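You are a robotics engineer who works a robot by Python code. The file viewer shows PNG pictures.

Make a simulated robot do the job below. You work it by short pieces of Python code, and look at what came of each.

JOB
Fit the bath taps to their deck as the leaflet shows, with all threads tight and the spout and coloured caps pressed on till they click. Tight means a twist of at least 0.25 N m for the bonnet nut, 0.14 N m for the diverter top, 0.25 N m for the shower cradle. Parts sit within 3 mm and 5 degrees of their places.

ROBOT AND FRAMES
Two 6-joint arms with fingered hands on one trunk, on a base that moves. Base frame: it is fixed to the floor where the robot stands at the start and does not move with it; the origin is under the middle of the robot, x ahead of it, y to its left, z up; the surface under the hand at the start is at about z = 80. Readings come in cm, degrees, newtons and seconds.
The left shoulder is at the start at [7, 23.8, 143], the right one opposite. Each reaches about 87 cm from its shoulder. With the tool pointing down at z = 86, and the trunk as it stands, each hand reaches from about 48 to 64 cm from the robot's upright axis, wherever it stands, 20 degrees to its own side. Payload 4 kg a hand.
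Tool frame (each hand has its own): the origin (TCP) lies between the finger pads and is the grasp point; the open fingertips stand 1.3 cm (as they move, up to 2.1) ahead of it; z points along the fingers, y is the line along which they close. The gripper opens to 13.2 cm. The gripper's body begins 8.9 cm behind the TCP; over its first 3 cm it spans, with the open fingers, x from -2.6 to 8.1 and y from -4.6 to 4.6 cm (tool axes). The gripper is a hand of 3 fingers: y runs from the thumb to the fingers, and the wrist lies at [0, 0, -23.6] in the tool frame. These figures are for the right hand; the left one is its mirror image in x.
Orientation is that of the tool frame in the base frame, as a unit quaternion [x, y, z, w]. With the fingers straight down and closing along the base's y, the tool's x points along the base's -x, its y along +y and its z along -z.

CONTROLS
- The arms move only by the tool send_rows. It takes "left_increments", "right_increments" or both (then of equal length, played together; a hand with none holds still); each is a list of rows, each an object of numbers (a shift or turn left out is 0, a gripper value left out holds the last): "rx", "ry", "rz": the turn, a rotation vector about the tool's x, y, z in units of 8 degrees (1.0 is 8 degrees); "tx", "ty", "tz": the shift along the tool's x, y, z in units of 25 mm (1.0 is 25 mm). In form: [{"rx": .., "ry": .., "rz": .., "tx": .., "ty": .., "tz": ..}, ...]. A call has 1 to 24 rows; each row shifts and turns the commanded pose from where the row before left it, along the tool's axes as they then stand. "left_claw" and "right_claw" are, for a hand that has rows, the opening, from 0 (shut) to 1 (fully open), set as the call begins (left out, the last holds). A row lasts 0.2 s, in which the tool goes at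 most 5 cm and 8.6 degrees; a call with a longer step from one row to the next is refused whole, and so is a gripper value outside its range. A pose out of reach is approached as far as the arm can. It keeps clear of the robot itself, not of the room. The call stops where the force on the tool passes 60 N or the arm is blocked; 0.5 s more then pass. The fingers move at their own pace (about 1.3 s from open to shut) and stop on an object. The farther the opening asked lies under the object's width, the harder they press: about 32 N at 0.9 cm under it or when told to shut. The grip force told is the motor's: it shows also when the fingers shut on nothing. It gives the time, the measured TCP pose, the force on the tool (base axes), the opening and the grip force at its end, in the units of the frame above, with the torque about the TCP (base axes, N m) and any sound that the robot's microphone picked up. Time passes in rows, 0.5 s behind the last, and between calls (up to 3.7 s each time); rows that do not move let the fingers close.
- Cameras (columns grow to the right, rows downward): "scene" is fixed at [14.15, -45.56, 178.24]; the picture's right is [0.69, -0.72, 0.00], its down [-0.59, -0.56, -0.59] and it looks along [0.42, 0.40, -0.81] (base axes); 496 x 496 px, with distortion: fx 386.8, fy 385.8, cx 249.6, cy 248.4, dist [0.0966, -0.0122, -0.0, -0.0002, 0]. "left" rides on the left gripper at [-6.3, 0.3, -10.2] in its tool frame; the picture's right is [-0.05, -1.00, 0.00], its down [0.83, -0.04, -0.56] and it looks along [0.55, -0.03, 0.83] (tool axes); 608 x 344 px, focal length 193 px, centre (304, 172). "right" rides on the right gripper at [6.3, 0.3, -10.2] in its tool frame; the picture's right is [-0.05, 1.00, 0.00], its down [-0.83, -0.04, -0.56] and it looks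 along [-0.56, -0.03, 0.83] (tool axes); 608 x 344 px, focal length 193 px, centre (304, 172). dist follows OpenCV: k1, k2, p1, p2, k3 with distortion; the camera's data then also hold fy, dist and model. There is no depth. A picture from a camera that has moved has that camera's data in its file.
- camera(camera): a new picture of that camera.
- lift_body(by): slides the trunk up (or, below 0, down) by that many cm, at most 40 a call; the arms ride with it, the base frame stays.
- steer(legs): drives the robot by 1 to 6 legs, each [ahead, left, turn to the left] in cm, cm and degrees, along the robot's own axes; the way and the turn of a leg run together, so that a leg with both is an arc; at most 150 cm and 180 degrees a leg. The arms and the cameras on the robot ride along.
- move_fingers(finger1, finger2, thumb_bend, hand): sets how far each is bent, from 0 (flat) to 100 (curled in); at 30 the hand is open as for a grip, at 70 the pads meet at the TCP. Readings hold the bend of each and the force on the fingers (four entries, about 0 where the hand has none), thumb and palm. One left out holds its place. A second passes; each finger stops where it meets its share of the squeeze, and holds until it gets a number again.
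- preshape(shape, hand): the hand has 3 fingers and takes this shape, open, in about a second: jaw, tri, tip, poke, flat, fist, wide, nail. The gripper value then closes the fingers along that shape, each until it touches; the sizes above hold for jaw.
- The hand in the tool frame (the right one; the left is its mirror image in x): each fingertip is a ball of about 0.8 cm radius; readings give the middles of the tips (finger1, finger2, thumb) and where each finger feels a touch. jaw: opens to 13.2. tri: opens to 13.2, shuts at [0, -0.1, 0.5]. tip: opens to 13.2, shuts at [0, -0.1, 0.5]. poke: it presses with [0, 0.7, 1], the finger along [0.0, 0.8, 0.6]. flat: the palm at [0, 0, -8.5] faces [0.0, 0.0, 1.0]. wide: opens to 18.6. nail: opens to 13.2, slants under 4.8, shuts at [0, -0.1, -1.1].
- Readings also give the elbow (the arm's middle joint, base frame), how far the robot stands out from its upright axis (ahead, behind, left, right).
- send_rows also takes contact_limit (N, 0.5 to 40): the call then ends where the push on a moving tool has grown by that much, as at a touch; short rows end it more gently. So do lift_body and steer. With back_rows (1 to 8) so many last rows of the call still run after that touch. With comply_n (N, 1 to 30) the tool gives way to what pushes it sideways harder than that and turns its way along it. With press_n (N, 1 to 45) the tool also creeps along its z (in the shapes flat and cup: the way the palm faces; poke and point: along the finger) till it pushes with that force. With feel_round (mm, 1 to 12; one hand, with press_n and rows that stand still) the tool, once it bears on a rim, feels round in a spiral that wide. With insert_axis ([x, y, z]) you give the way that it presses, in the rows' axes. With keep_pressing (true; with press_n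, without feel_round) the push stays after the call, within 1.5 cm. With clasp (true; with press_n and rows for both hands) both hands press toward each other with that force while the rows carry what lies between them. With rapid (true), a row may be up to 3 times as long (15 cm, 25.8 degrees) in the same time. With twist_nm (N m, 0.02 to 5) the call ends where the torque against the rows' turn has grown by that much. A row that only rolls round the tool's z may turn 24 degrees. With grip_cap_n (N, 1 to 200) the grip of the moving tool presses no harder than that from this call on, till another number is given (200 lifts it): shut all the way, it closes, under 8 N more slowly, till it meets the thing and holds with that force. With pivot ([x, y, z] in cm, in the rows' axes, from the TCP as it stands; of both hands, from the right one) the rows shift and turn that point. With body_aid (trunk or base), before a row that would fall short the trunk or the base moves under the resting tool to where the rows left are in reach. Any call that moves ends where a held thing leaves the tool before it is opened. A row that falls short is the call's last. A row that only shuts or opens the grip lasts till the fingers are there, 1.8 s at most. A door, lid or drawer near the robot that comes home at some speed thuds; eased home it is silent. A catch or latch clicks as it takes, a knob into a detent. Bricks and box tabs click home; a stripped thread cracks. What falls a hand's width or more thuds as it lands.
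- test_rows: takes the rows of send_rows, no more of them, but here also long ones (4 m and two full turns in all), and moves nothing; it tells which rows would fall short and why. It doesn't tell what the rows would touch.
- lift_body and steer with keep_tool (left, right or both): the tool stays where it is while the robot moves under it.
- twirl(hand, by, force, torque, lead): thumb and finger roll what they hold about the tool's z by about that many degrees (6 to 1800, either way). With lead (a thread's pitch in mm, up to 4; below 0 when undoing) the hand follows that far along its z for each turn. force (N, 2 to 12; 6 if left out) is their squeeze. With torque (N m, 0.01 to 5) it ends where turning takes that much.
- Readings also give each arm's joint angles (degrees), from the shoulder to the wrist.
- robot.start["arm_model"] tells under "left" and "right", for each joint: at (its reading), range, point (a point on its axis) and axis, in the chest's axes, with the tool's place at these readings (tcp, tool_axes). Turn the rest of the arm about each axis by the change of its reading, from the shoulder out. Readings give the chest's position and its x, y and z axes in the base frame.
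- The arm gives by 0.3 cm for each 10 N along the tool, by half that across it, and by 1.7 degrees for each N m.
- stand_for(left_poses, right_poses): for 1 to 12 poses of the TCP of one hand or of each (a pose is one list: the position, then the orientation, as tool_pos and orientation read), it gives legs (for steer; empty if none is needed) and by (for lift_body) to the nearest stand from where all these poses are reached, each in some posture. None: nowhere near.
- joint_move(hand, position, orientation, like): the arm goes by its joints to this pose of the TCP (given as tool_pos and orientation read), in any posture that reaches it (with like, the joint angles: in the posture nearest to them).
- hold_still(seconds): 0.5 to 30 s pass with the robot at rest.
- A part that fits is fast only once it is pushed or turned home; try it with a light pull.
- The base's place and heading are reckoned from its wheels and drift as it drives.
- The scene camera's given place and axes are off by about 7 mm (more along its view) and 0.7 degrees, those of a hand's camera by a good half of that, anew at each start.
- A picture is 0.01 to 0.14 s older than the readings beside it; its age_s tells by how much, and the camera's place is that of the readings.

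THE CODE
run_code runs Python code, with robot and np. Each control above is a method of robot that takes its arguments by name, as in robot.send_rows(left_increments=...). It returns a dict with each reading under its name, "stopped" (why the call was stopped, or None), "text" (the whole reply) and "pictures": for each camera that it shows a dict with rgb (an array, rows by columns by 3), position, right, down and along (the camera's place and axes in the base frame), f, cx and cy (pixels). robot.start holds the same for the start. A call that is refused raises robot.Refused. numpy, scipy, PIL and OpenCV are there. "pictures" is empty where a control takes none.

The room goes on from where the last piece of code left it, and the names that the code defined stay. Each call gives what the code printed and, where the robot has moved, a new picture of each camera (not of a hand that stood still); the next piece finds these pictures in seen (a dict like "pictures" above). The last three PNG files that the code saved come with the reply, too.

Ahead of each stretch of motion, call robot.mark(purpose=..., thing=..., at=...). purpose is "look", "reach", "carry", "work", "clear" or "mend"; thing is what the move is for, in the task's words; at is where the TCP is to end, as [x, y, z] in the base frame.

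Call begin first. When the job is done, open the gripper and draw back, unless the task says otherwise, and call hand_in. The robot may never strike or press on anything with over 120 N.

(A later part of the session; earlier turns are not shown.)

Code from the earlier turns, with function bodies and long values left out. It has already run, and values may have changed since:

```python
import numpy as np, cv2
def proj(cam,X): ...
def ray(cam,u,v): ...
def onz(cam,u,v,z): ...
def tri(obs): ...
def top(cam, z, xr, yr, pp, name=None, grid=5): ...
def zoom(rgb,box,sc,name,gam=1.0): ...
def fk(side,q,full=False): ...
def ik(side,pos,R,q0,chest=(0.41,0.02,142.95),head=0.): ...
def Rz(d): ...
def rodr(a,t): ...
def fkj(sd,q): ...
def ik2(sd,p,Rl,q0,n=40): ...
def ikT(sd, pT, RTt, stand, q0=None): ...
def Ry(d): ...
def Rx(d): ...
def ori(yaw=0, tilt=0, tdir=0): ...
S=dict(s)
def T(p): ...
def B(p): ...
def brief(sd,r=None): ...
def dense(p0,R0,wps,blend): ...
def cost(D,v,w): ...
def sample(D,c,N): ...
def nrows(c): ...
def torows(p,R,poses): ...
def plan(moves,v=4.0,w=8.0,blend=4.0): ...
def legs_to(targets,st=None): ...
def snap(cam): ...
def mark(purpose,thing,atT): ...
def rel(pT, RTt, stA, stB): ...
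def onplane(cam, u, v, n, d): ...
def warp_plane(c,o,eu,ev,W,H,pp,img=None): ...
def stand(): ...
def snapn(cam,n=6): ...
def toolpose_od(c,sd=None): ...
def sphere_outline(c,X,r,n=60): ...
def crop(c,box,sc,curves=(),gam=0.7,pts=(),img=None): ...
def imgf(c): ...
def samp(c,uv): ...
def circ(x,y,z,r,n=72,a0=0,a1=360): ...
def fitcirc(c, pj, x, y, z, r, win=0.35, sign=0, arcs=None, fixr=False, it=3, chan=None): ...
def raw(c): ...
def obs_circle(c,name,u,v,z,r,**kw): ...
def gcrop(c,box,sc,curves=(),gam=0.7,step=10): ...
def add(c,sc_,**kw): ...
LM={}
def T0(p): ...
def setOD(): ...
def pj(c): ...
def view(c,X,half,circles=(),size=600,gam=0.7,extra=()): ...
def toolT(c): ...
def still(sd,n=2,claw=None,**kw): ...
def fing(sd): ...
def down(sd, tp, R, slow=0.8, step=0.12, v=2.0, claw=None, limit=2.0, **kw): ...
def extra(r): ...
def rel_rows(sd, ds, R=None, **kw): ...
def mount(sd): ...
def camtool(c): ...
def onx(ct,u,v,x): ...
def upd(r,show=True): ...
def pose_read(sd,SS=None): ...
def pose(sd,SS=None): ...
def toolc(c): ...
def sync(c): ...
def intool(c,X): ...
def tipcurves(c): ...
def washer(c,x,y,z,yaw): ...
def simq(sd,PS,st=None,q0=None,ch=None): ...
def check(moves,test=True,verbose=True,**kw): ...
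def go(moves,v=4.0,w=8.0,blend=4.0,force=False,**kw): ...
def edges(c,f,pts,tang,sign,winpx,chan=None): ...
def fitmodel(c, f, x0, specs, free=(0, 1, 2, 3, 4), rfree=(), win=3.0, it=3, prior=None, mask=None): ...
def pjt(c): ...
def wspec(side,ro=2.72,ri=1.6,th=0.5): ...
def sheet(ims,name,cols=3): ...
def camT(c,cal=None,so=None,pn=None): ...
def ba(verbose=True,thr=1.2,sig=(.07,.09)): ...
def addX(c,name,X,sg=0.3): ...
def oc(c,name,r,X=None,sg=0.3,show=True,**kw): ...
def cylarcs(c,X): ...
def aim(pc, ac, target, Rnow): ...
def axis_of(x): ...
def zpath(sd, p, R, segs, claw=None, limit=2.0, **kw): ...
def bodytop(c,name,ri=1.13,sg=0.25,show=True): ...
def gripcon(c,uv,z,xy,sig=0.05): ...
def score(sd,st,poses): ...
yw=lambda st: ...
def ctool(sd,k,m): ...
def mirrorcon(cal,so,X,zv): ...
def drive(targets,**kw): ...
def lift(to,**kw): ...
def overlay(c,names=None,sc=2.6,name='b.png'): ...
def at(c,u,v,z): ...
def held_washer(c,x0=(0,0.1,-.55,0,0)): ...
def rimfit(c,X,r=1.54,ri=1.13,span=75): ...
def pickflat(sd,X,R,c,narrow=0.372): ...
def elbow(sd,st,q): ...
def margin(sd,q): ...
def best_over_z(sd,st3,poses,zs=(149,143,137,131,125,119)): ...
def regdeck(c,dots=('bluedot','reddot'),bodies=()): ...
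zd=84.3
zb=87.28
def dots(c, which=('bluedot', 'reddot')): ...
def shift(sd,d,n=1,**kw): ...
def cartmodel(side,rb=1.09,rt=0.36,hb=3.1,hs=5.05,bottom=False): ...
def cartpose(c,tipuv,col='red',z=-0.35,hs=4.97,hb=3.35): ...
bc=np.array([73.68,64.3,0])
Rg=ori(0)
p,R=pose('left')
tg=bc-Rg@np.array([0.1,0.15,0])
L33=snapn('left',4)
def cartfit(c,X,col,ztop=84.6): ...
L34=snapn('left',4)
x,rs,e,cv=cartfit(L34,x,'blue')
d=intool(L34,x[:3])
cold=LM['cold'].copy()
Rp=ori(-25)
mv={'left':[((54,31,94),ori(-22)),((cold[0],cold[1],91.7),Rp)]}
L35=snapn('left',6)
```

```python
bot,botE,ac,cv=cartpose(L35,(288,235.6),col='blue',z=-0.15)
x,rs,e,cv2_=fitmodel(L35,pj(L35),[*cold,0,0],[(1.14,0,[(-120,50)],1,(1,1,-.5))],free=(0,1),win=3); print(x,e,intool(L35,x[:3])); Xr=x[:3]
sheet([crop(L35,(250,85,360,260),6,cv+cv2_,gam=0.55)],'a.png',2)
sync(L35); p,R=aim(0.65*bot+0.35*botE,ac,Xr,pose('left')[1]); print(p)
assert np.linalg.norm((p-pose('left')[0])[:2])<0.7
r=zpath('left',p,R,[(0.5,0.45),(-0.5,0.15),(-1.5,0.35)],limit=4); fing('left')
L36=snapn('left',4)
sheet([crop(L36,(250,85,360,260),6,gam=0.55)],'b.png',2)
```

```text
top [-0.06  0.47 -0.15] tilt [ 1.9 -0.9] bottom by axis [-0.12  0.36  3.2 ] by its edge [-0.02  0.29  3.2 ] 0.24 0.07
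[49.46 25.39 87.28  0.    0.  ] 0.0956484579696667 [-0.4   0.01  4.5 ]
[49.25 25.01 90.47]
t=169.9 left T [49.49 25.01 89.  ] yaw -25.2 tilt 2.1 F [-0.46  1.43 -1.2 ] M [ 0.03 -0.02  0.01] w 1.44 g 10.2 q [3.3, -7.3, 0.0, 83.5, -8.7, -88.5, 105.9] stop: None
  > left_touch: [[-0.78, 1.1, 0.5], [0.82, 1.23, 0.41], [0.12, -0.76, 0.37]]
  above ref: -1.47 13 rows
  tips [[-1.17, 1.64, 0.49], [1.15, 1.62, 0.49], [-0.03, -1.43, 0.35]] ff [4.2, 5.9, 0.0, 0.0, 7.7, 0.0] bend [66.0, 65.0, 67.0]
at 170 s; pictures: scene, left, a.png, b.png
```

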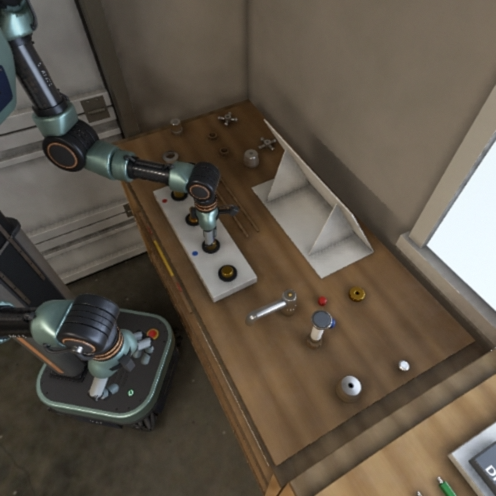

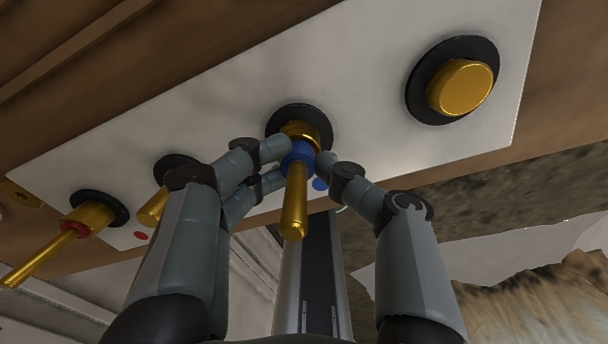

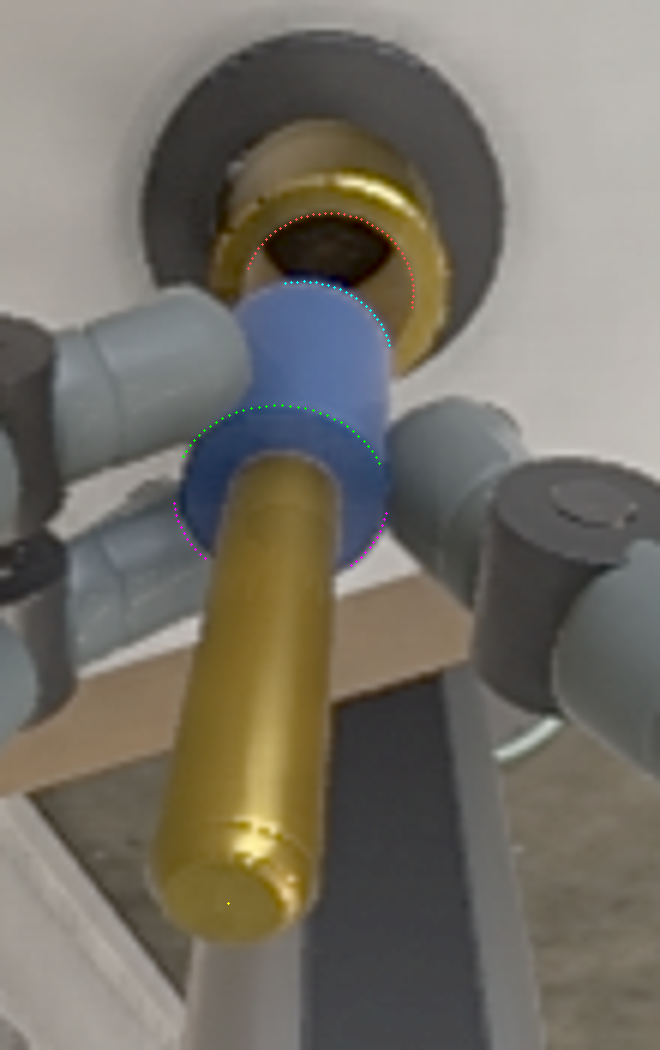

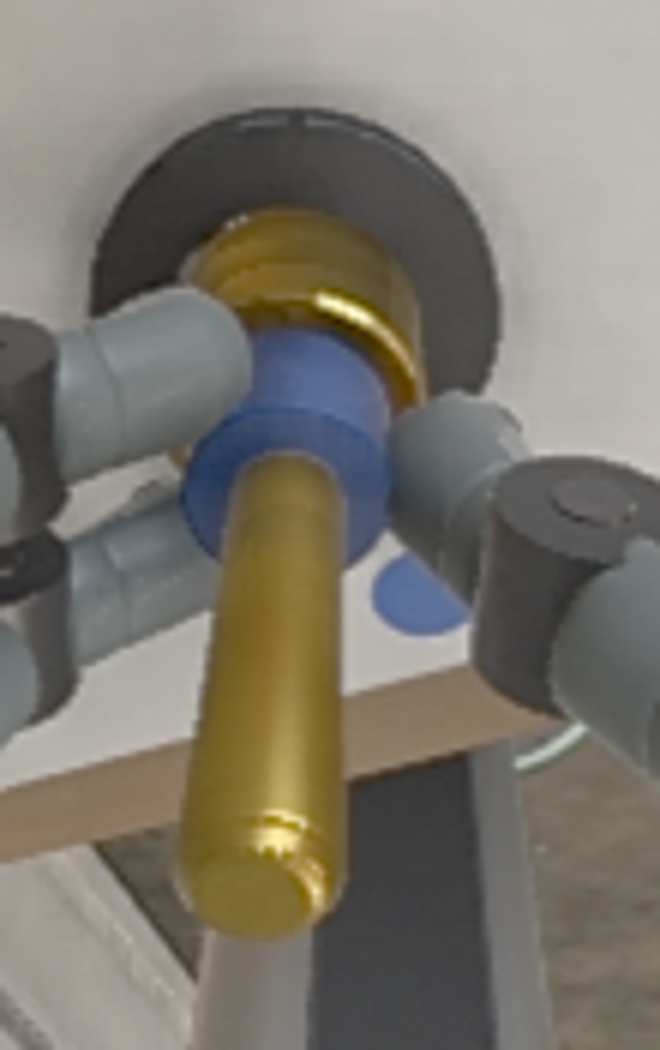

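```python
p,R=pose('left')
mark('clear','blue cartridge in the cold valve body',(p[0],p[1],95))
r=still('left',1,claw=0.4,grip_cap_n=200)
L37=snapn('left',4)
sheet([crop(L37,(240,85,370,260),5,[pj(L37)(circ(cold[0],cold[1],z,r_)) for z,r_ in [(zb,1.54),(zd+3.35+4.97,.4)]],gam=0.55)],'a.png',2)
nl=LM['nutL'].copy(); Rg=ori(-80)
mark('reach','bonnet nut (left one)',(nl[0],nl[1],82.75))
mv={'left':[((p[0],p[1],95.6),ori(-27)),((57,50,95.6),ori(-62)),((55,60,91),ori(-77)),((nl[0],nl[1],85),Rg)]}
assert check(mv,blend=2)
go(mv,blend=2)
L38=snapn('left',6)
sheet([crop(L38,(220,90,390,230),7,[pj(L38)(circ(*nl,.62)),pj(L38)(circ(*nl,2.05))],gam=0.55)],'b.png',2)
```

```text
t=171.7 left T [49.47 24.96 89.04] yaw -25.1 tilt 2.0 F [-0.81  0.89 -0.5 ] M [ 0.02  0.01 -0.02] w 5.16 g 0.0 q [3.3, -7.4, 0.0, 83.7, -8.7, -88.4, 105.8] stop: None
left 14 rows, ik 0.0 dq 9 end [-30.  44.   0.  86.  45. -58.  47.] min [ -35.   -7.    0.   84.   -9. -100.   47.] max [  3.  56.   0. 106.  51. -58. 106.] elbow l 45.0 77.0 z 117.0
t=175.0 left T [54.13 60.25 85.44] yaw -80.0 tilt 0.2 F [0.1  0.03 0.5 ] M [0.01 0.   0.02] w 5.14 g 0.0 q [-30.4, 44.4, 0.0, 87.4, 45.3, -57.8, 48.1] stop: None
at 175 s; pictures: scene, left, a.png, b.png
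```

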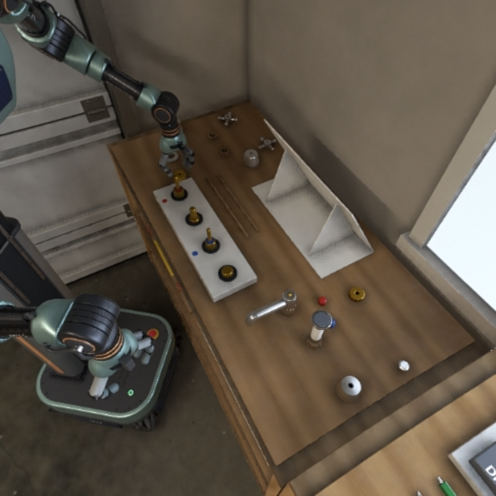

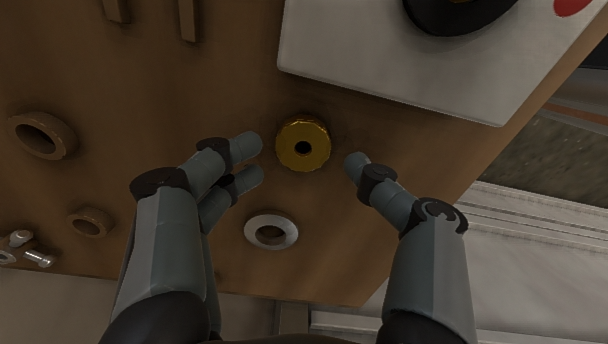

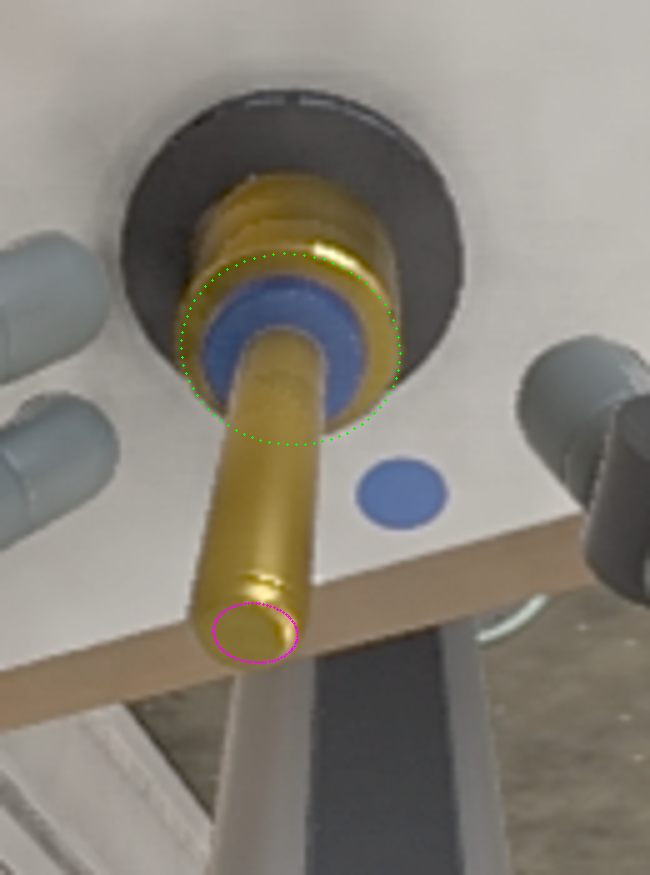

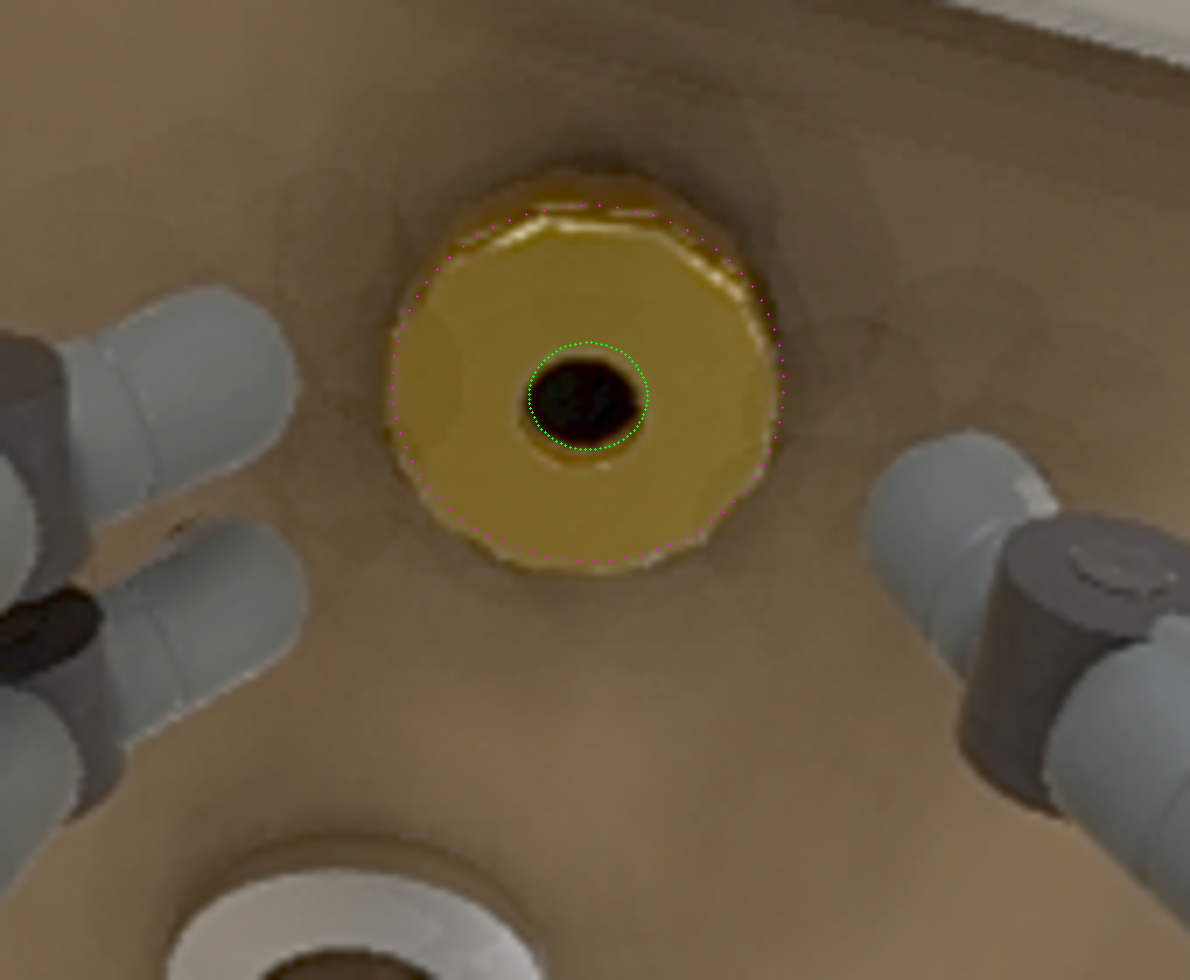

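```python
def nutfit(c,X,f=None,z=None,o=None,free=(0,1),win=3):
    f=f or pj(c); a=cylarcs(c,X) if o is None else o
    sp_=[(0.63,0,[(a+110,a+250)],1,(1,1,0)),(2.02,0,[(a-100,a+100)],-1,(1,1,-2))]
    return fitmodel(c,f,[*X,0,0],sp_,free=free,rfree=(0,1),win=win)
x,rs,e,cv=nutfit(L38,nl); print(x,rs,e,intool(L38,x[:3])); Xn=x[:3]
sync(L38); tp=np.r_[Xn[:2],82.72]-Rg@np.array([0,0.1,0])
go({'left':[(tp,Rg)]},v=1.2)
r=still('left',1,claw=0,grip_cap_n=15); fing('left')
L39=snapn('left',4)
x,rs,e,cv2_=nutfit(L39,Xn); print(x,rs,e,intool(L39,x[:3]))
sheet([crop(L38,(240,100,370,210),7,cv,gam=0.55),crop(L39,(240,100,370,210),7,cv2_,gam=0.55)],'a.png',2)
```

```text
[54.03 60.38 82.8   0.    0.  ] [0.62 2.04] 0.08760736443892844 [-0.03  0.09  2.65]
t=176.0 left T [54.02 60.35 82.63] yaw -80.0 tilt 0.1 F [ 0.25 -0.45  2.5 ] M [-0.03  0.02  0.05] w 5.19 g 0.2 q [-26.4, 39.7, 0.0, 80.5, 43.1, -56.5, 43.0] stop: None
  > left_touch: [[-1.33, 3.37, 1.47], -, [-0.1, -3.88, 1.39]]
t=176.7 left T [54.06 60.33 82.63] yaw -80.0 tilt 0.3 F [-0.54  0.04  3.7 ] M [-0.02  0.04  0.01] w 4.09 g 0.1 q [-26.5, 39.7, 0.0, 80.7, 42.9, -56.3, 43.2] stop: None
  > left_touch: [[-1.22, 2.9, 1.38], -, [-0.14, -3.04, 1.32]]
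  tips [[-1.18, 2.99, 0.51], [1.23, 2.77, 0.45], [0.06, -2.99, 0.38]] ff [1.2, 0.1, 0.1, 0.1, 1.9, 0.0] bend [57.0, 58.0, 58.0]
[54.03 60.24 82.8   0.    0.  ] [0.62 2.02] 0.14869373920735113 [-0.19  0.   -0.19]
at 177 s; pictures: scene, left, a.png
```

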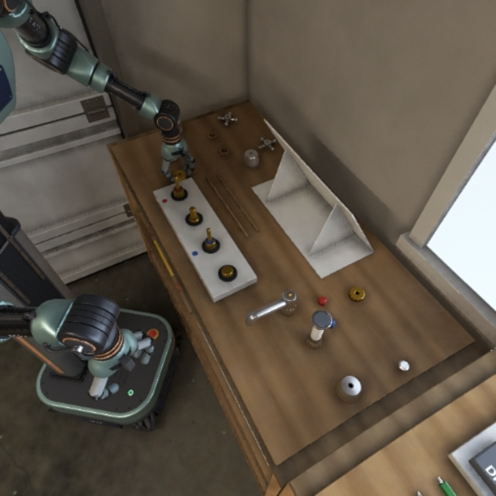

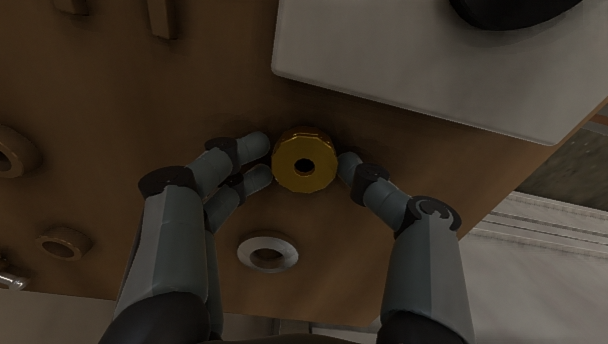

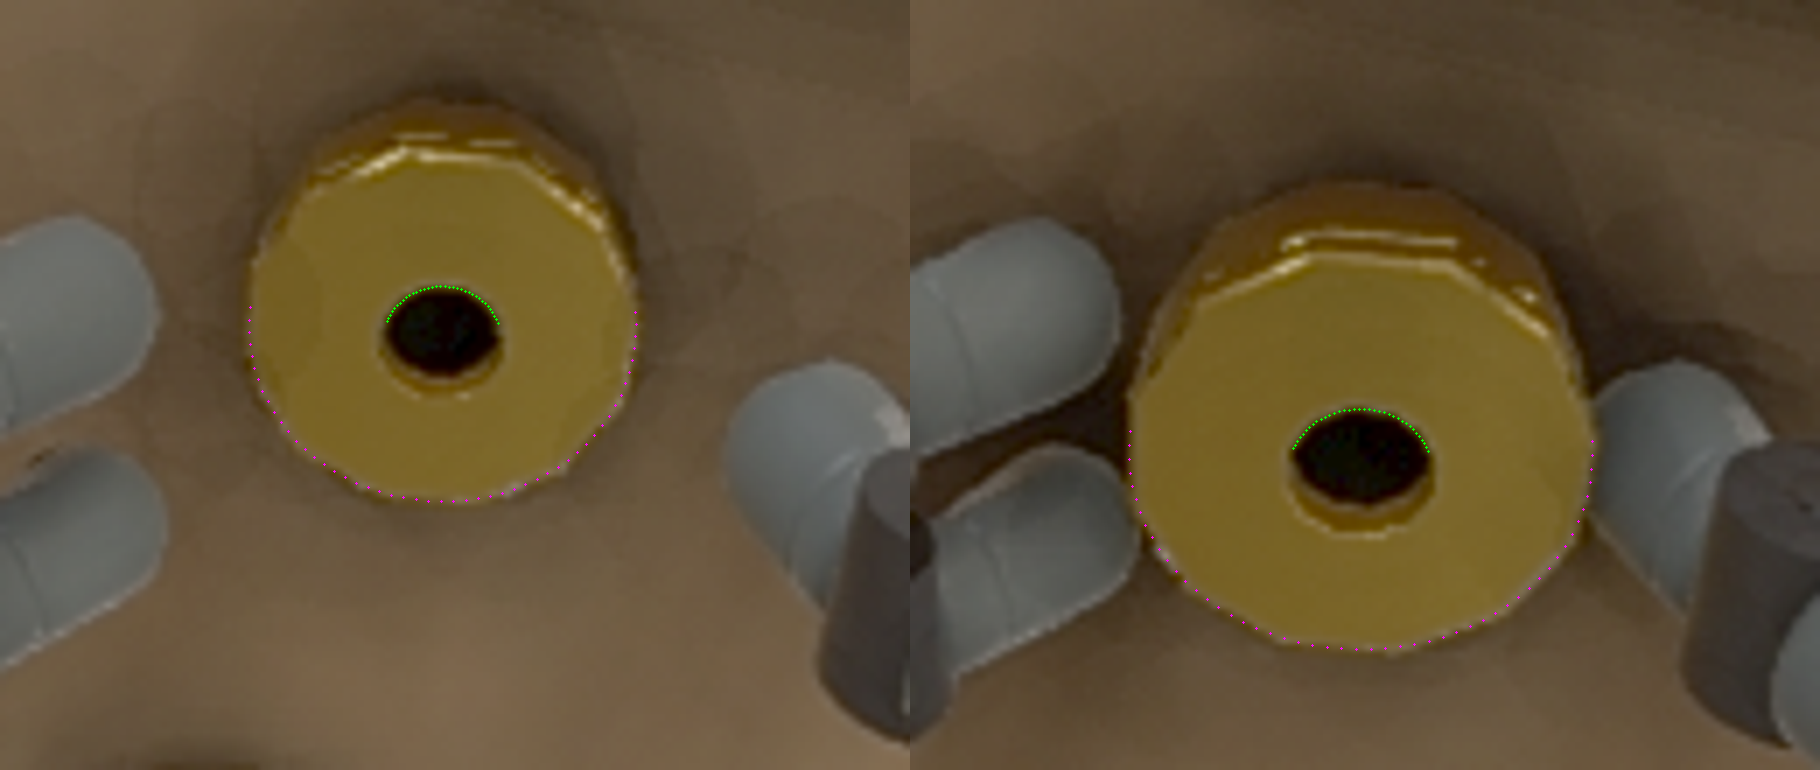

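```python
r=rel_rows('left',[(0,0,0.14),(0,0,0),(0,0,0),(0,0,0)]); fing('left')
L40=snapn('left',4)
x,rs,e,cv2_=nutfit(L40,Xn); print(x,rs,e,intool(L40,x[:3]))
sheet([crop(L40,(240,100,370,210),7,cv2_,gam=0.55)],'a.png',2)
```

```text
t=178.3 left T [54.04 60.31 82.62] yaw -80.0 tilt 0.3 F [-0.87  1.72 -0.4 ] M [ 0.   -0.04  0.04] w 3.43 g 15.1 q [-26.6, 39.6, 0.0, 81.0, 42.7, -56.5, 43.5] stop: None
  > left_touch: [[-0.93, 2.14, 0.63], [0.9, 1.97, 0.53], [0.01, -1.85, 0.41]]
  tips [[-1.18, 2.59, 0.53], [1.16, 2.47, 0.48], [0.09, -2.52, 0.34]] ff [7.8, 6.9, 0.0, 0.0, 14.0, 0.0] bend [59.0, 60.0, 60.0]
[54.14 60.31 82.8   0.    0.  ] [0.64 2.02] 0.11658689840529507 [-0.11  0.21 -0.13]
at 178 s; pictures: scene, left, a.png
```

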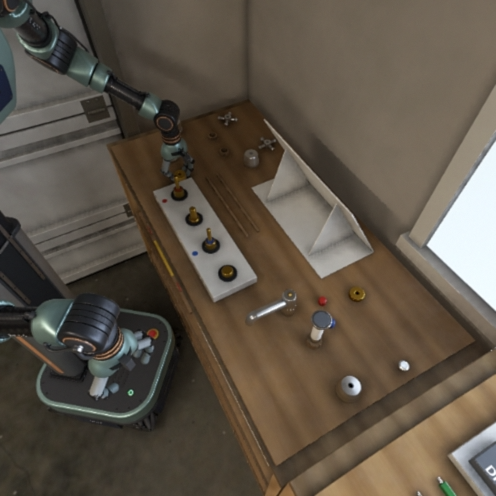

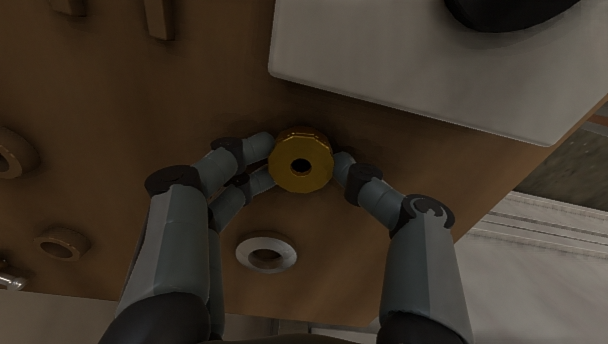

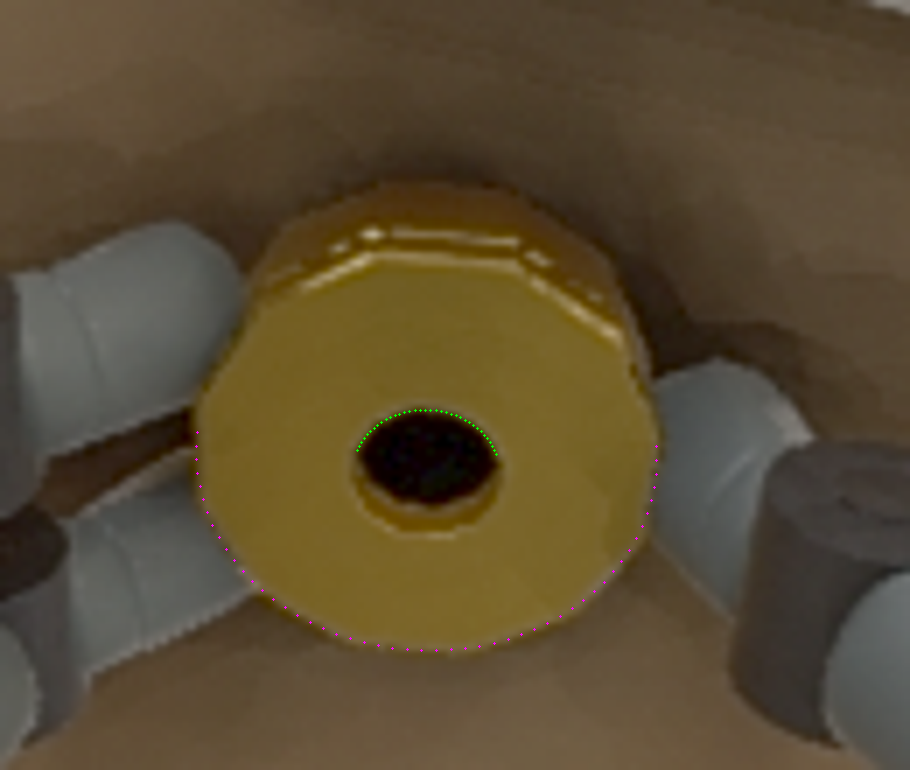

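```python
hot=LM['hot'].copy(); pcn=np.array([-0.11,0.21,-0.15])
mark('carry','bonnet nut onto the hot valve',(hot[0],hot[1],88.8))
p0,R0_=pose('left'); Rp=ori(8); p,R=aim(pcn,[0,0,1],[hot[0],hot[1],94.9],Rp)
mv={'left':[((p0[0]+.3,p0[1],87),ori(-76)),((54.5,55.5,95.6),ori(-25)),((p[0],p[1],95.3),ori(5)),(p,R)]}
assert check(mv,blend=2)
go(mv,blend=2); fing('left')
L41=snapn('left',6)
x,rs,e,cv=nutfit(L41,pcn,f=pjt(L41),o=0); print(x,rs,e); pcn=x[:3]
def valvefit(c,X,span=(-80,80)):
    a=cylarcs(c,X)+180
    x,rs,e,cv=fitmodel(c,pj(c),[X[0],X[1],zd,0,0],[(2.745,0,[(a-85,a+85)],1),(1.55,.45,[(a-55,a+55)],-1,(1,1,-1))],free=(0,1),win=3); print('valve',x[:3],round(e,2),intool(c,x[:3])); return x[:3],cv
Xv,cv2_=valvefit(L41,hot)
sheet([crop(L41,(240,70,370,210),7,cv+cv2_,gam=0.55)],'a.png',2)
```

```text
left 13 rows, ik 0.0 dq 11 end [-30.  41.   0. 115.  35. -79. 154.] min [-37.  40.   0.  81.  35. -79.  44.] max [-27.  60.   0. 115.  51. -56. 154.] elbow l 74.0 77.0 z 127.0
t=181.5 left T [49.44 48.95 94.7 ] yaw 7.9 tilt 0.0 F [-0.06  0.19 -0.8 ] M [0.01 0.   0.02] w 3.44 g 14.7 q [-30.6, 40.9, 0.0, 115.3, 34.9, -79.5, 154.5] stop: None
  > left_touch: [[-0.99, 2.13, 0.54], [0.95, 1.9, 0.51], [-0.04, -1.96, 0.44]]
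  tips [[-1.18, 2.59, 0.53], [1.16, 2.47, 0.48], [0.09, -2.52, 0.34]] ff [7.1, 6.8, 0.1, 0.0, 13.6, 0.0] bend [59.0, 60.0, 60.0]
[-0.12  0.21 -0.15  0.    0.  ] [0.83 2.01] 0.20331425785952212
valve [49.59 49.56 84.3 ] 0.24 [-0.37  0.44 10.45]
at 181 s; pictures: scene, left, a.png
```

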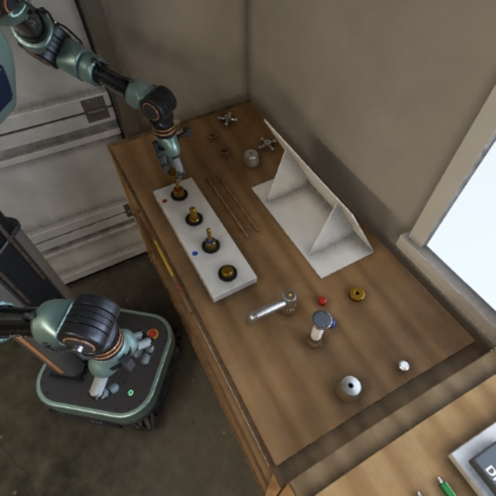

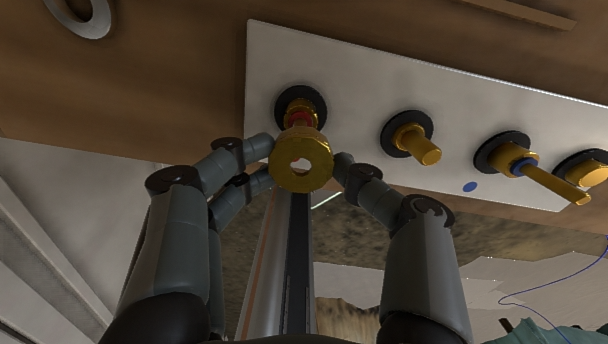

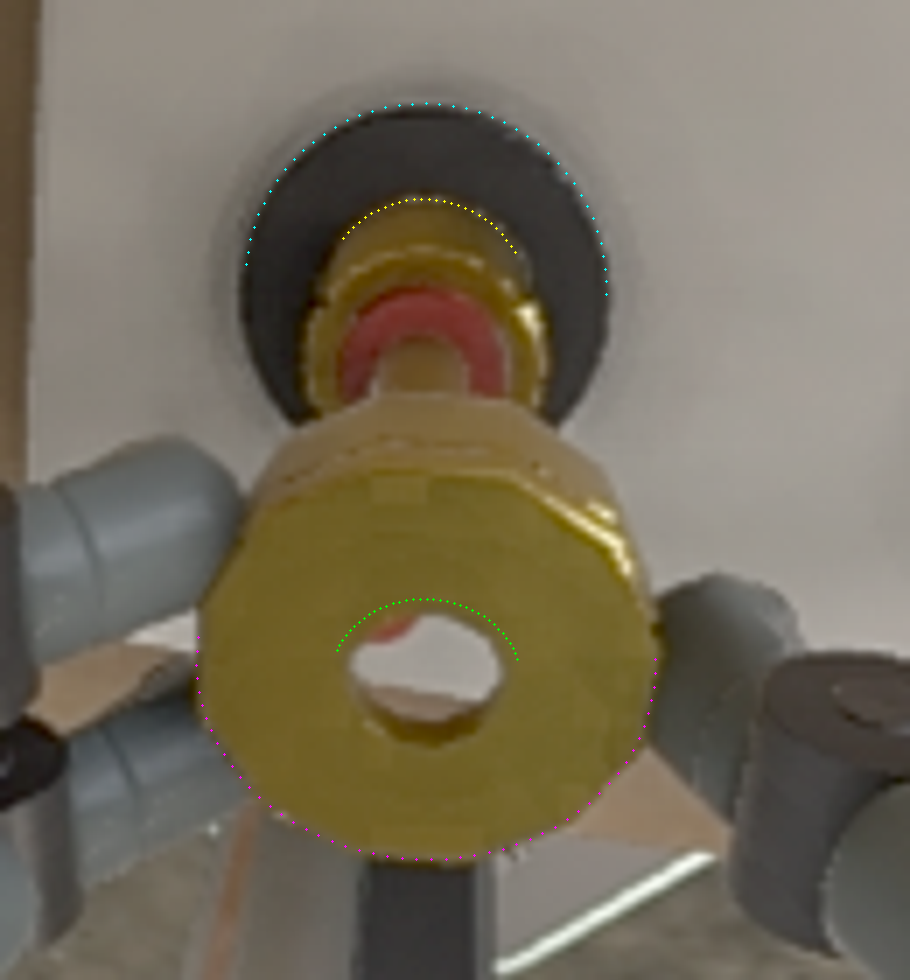

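```python
sync(L41); p,R=aim(pcn,[0,0,1],[Xv[0]-0.04,Xv[1],0],pose('left')[1]); p[2]=88.68
r=zpath('left',p,R,[(4.7,0.5),(3.7,0.17),(0.6,0.8),(-0.9,0.17)],limit=4); fing('left')
L42=snapn('left',4)
x,rs,e,cv=nutfit(L42,pcn,f=pjt(L42),o=0); print(x,rs,e)
Xv2,cv2_=valvefit(L42,hot)
sheet([crop(L42,(240,90,370,230),7,gam=0.55)],'a.png',2)
```

```text
t=186.1 left T [49.51 49.29 88.75] yaw 7.8 tilt 0.0 F [-0.   -0.32 -0.4 ] M [-0.02 -0.01 -0.02] w 3.45 g 15.2 q [-27.0, 31.5, 0.0, 103.6, 28.8, -74.7, 145.2] stop: stopped in row 18 (left hand): the force on the tool changed by as much as was asked; the commanded pose now lies on the row's line, as far along as the tool got
  > left_touch: [[-0.93, 2.17, 0.47], [0.98, 1.93, 0.43], [-0.05, -1.95, 0.38]]
  above ref: 0.07 22 rows
  tips [[-1.18, 2.59, 0.53], [1.16, 2.47, 0.48], [0.09, -2.52, 0.34]] ff [7.3, 7.1, 0.1, 0.0, 14.3, 0.0] bend [59.0, 61.0, 60.0]
[-0.13  0.2  -0.15  0.    0.  ] [0.66 2.01] 0.16271261163482437
valve [49.72 49.63 84.3 ] 0.32 [-0.15  0.11  4.35]
at 186 s; pictures: scene, left, a.png
```

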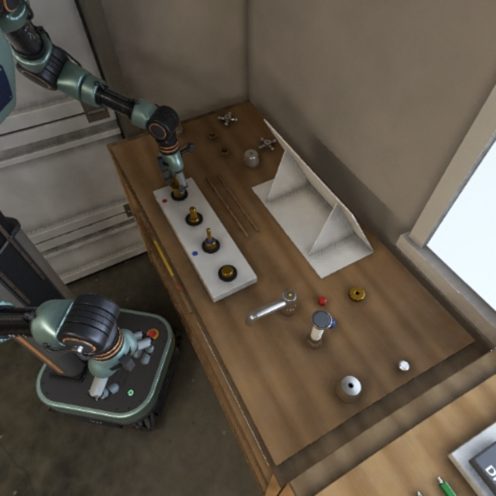

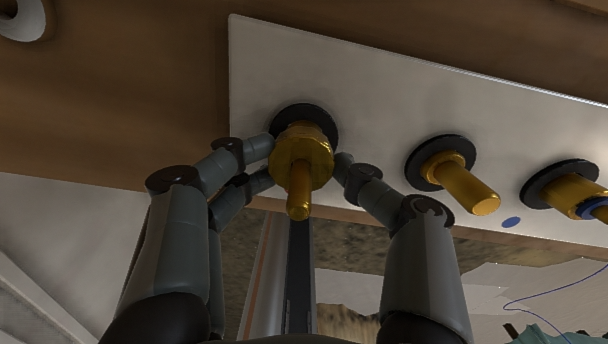

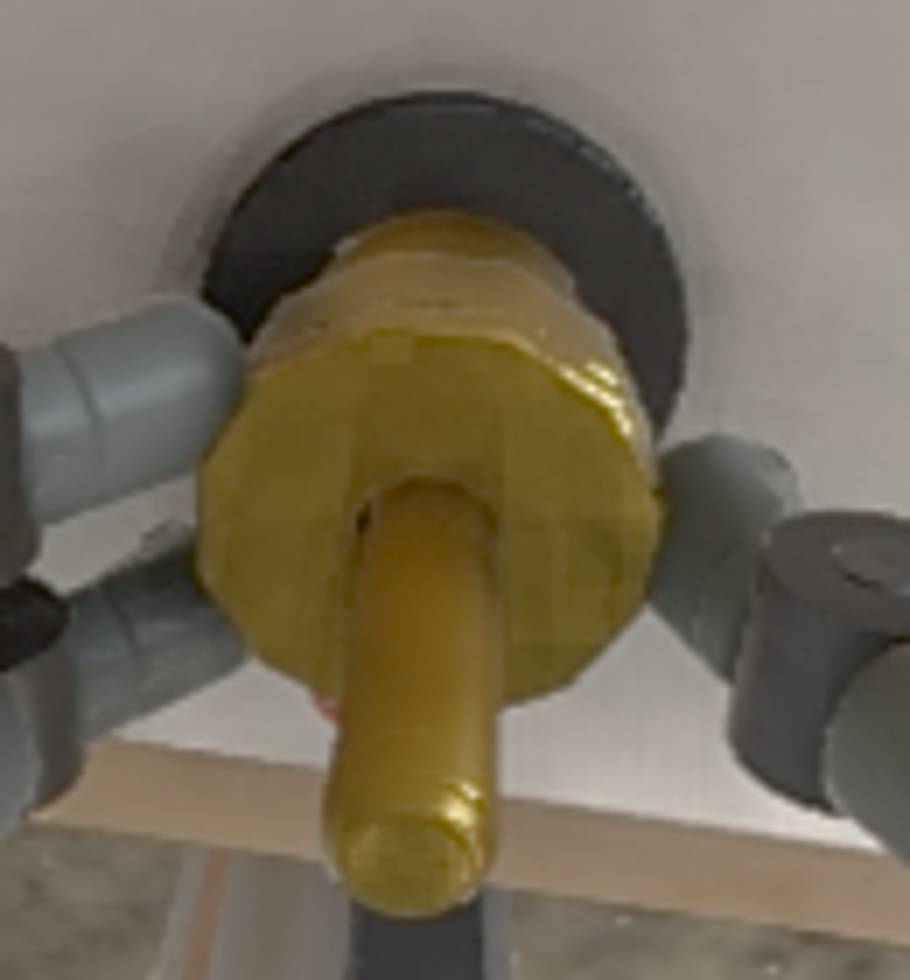

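```python
mark('work','bonnet nut on the hot valve',(hot[0],hot[1],88.0))
def screw(sd,deg,piv,step=15.,press=4,twist=0.33,**kw):
    n=int(np.ceil(abs(deg)/step)); rows=[dict(rz=float(deg/n/8))]*n
    z0=pose(sd)[0][2]; q0=S[sd+'_joint angles'][6]
    k={sd+'_increments':rows,'pivot':[float(piv[0]),float(piv[1]),0.]}
    if press: k['press_n']=press
    if twist: k['twist_nm']=twist
    r=upd(robot.send_rows(**k,**kw)); brief(sd,r); extra(r)
    print('  turned %.0f, sank %.2f'%(abs(q0-S[sd+'_joint angles'][6]),z0-pose(sd)[0][2])); return r
r=screw('left',300,(-0.12,0.17)); fing('left')
L43=snapn('left',4)
x,rs,e,cv=nutfit(L43,pcn,f=pjt(L43),o=0); print(x,rs,e)
sheet([crop(L43,(240,90,370,230),7,gam=0.55)],'a.png',2)
```

```text
t=190.6 left T [49.81 49.19 88.28] yaw 67.8 tilt 0.2 F [-3.52 -3.76  2.2 ] M [-0.02  0.05  0.03] w 3.47 g 15.6 q [-26.1, 31.0, 0.0, 102.0, 29.0, -74.3, -155.7] stop: None
  > left_touch: [[-0.97, 2.08, 0.48], [0.93, 1.87, 0.52], [-0.03, -1.9, 0.46]]
  turned 301, sank 0.47
  tips [[-1.14, 2.51, 0.49], [1.16, 2.47, 0.48], [0.09, -2.52, 0.34]] ff [7.1, 9.7, 0.1, 0.1, 13.6, 0.0] bend [60.0, 61.0, 60.0]
[-0.09  0.2  -0.15  0.    0.  ] [0.63 2.04] 0.15272446524208025
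at 191 s; pictures: scene, left, a.png
```

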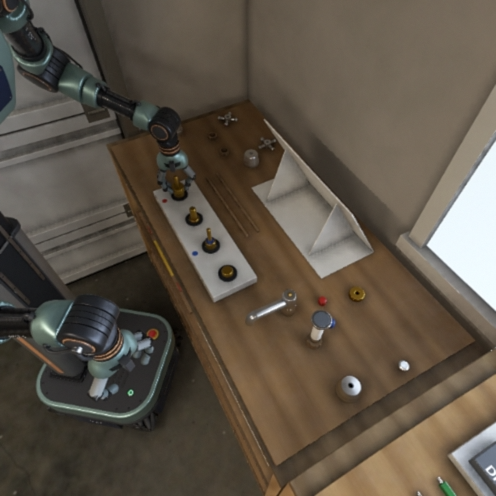

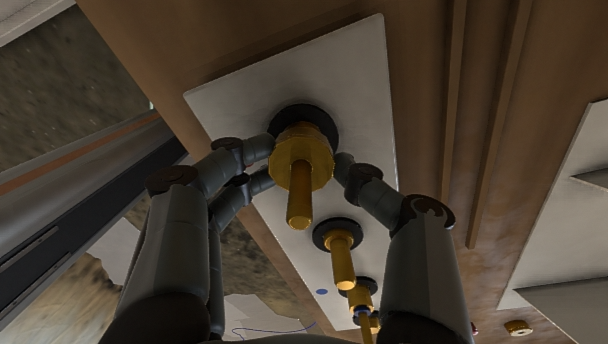

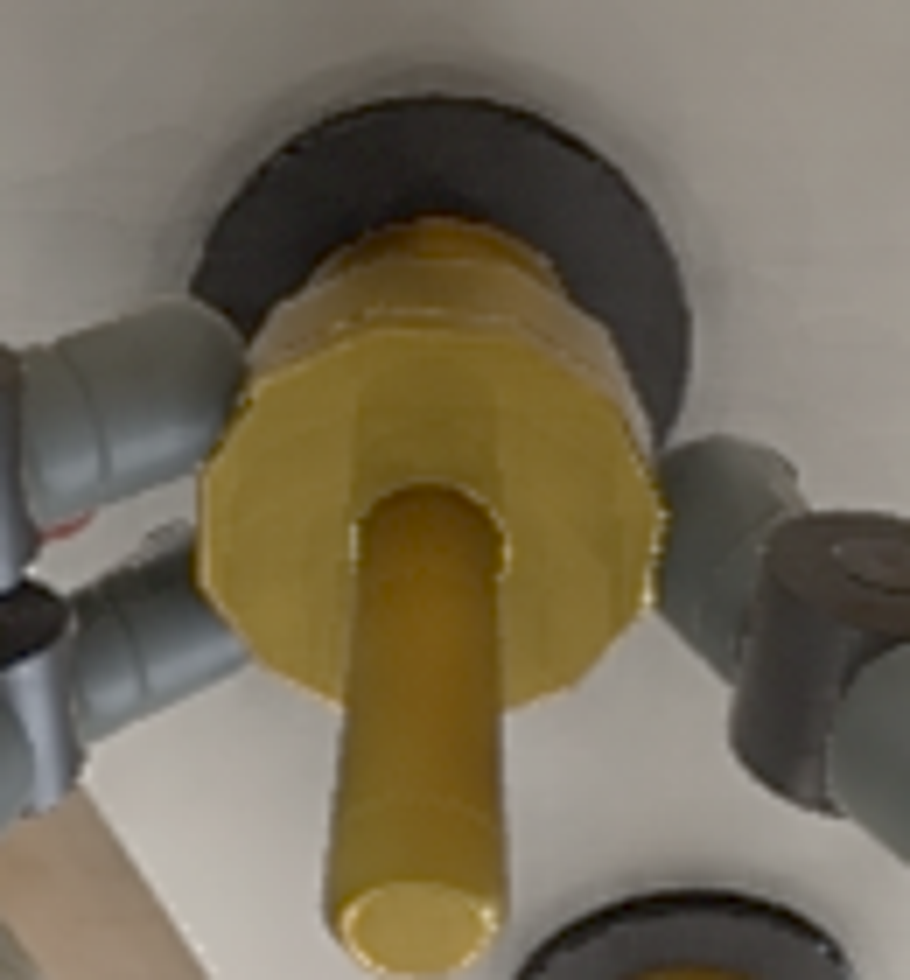

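```python
def regrip(sd,deg,piv,claw=0.39,cap=15,dxy=(0,0),dz=0.):
    n=int(np.ceil(deg/23.5)); R=pose(sd)[1]; t=R.T@np.array([dxy[0],dxy[1],dz])/2.5
    rows=[dict(tx=0.)]+([dict(tx=float(t[0]),ty=float(t[1]),tz=float(t[2]))] if np.abs(t).max()>0 else [])+[dict(rz=float(-deg/n/8))]*n
    r=upd(robot.send_rows(**{sd+'_increments':rows,sd+'_claw':claw},pivot=[float(piv[0]),float(piv[1]),0.],grip_cap_n=200)); brief(sd,r); extra(r)
    if r['stopped']: return r
    r=still(sd,3,claw=0,grip_cap_n=cap); fing(sd); return r
r=regrip('left',300,(-0.10,0.17),dxy=(-0.06,-0.06))
L44=snapn('left',4); x,rs,e,cv=nutfit(L44,pcn,f=pjt(L44),o=0); print(x,rs,e)
if S['left_finger_force']>10:
    r=screw('left',300,(x[0]+0.03,x[1]-0.03),step=12.5); fing('left')
L45=snapn('left',4)
sheet([crop(c,(240,90,370,230),6,gam=0.55) for c in (L44,L45)],'a.png',2)
```

```text
t=196.2 left T [49.76 49.37 88.07] yaw 8.2 tilt 0.3 F [-0.25  0.13  0.  ] M [ 0.01 -0.03 -0.02] w 5.18 g 0.1 q [-26.6, 30.7, 0.0, 102.2, 28.4, -73.6, 144.7] stop: None
t=197.8 left T [49.72 49.32 88.05] yaw 7.8 tilt 0.4 F [-0.07 -1.07 -1.2 ] M [ 0.02  0.04 -0.05] w 3.43 g 15.3 q [-26.6, 30.6, 0.0, 102.2, 28.3, -73.7, 144.4] stop: None
  > left_touch: [[-0.93, 2.07, 0.46], [0.94, 1.88, 0.41], [-0.06, -2.08, 0.39]]
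  tips [[-1.2, 2.37, 0.5], [1.26, 2.47, 0.46], [0.0, -2.64, 0.43]] ff [6.3, 6.4, 0.0, 0.0, 13.7, 0.0] bend [60.0, 61.0, 59.0]
[ 0.12  0.11 -0.15  0.    0.  ] [0.65 2.08] 0.12928992631696948
t=202.9 left T [49.73 49.33 87.75] yaw 67.9 tilt 0.3 F [ 2.19 -2.24  4.5 ] M [0.01 0.   0.04] w 3.39 g 15.2 q [-26.3, 30.5, 0.0, 101.5, 28.5, -73.5, -156.0] stop: None
  > left_touch: [[-0.86, 1.91, 0.49], [0.87, 1.9, 0.51], [0.06, -2.03, 0.45]]
  turned 300, sank 0.30
  tips [[-1.2, 2.37, 0.5], [1.26, 2.47, 0.46], [0.0, -2.64, 0.43]] ff [6.7, 7.5, 0.0, 0.0, 15.9, 0.1] bend [60.0, 61.0, 59.0]
at 203 s; pictures: scene, left, a.png
```

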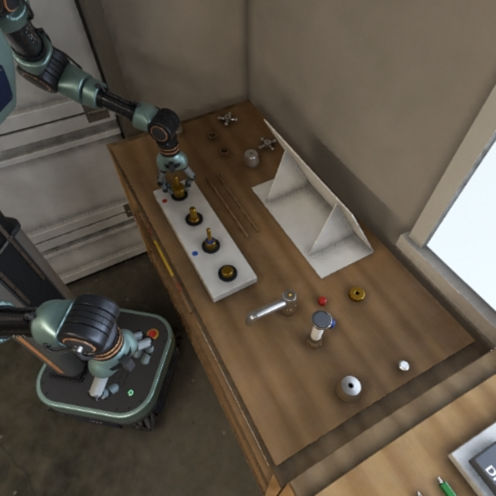

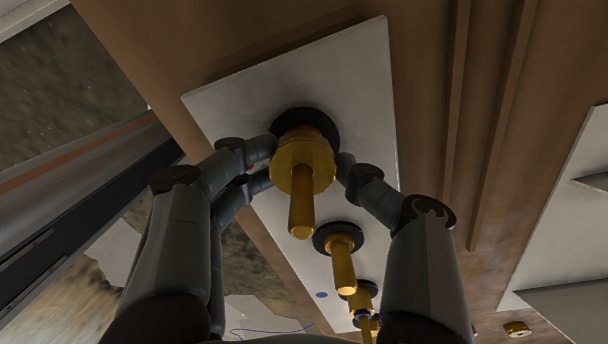

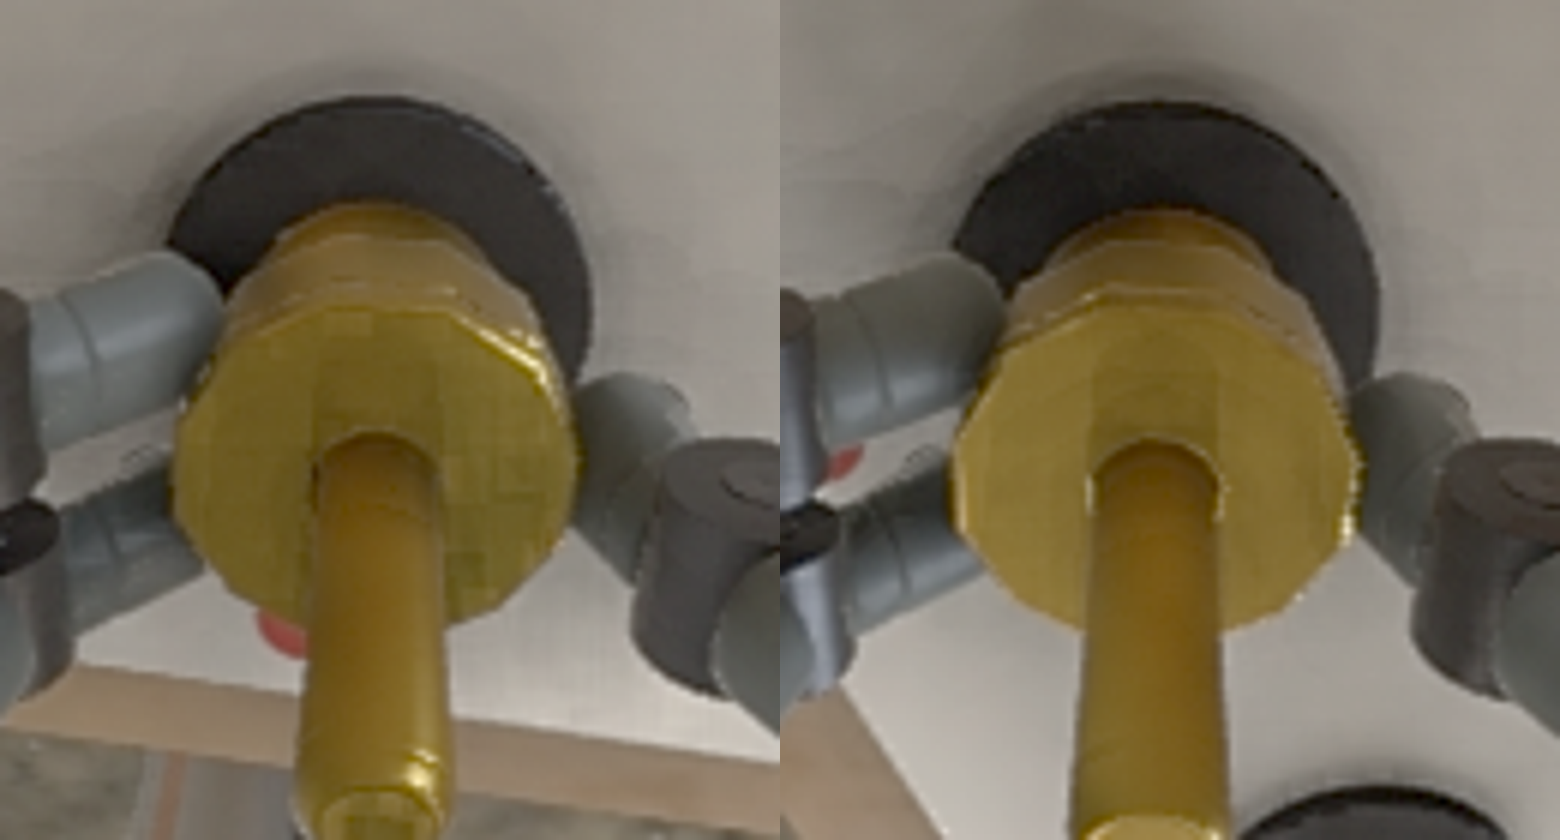

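```python
import inspect
brief('left'); fing('left'); brief('right')
c=snapn('left',3); cs=snapn('scene',3)
from PIL import Image
Image.fromarray(np.asarray(c['rgb']).astype('uint8')).resize((1824,1032),Image.LANCZOS).save('l.png')
Image.fromarray(np.asarray(cs['rgb']).astype('uint8')).resize((1488,1488),Image.LANCZOS).save('s.png')
```

```text
t=202.9 left T [49.73 49.33 87.75] yaw 67.9 tilt 0.3 F [ 2.19 -2.24  4.5 ] M [0.01 0.   0.04] w 3.39 g 15.2 q [-26.3, 30.5, 0.0, 101.5, 28.5, -73.5, -156.0] stop: None
  tips [[-1.2, 2.37, 0.5], [1.26, 2.47, 0.46], [0.0, -2.64, 0.43]] ff [6.7, 7.5, 0.0, 0.0, 15.9, 0.1] bend [60.0, 61.0, 59.0]
t=202.9 right T [17.7  -5.74 99.94] yaw -63.2 tilt 0.3 F [-0.28  0.54 -1.  ] M [0.02 0.01 0.01] w 5.57 g 0.0 q [-5.1, 1.8, 0.0, 113.0, 2.0, -107.8, -66.1] stop: None
at 203 s; pictures: l.png, s.png
```

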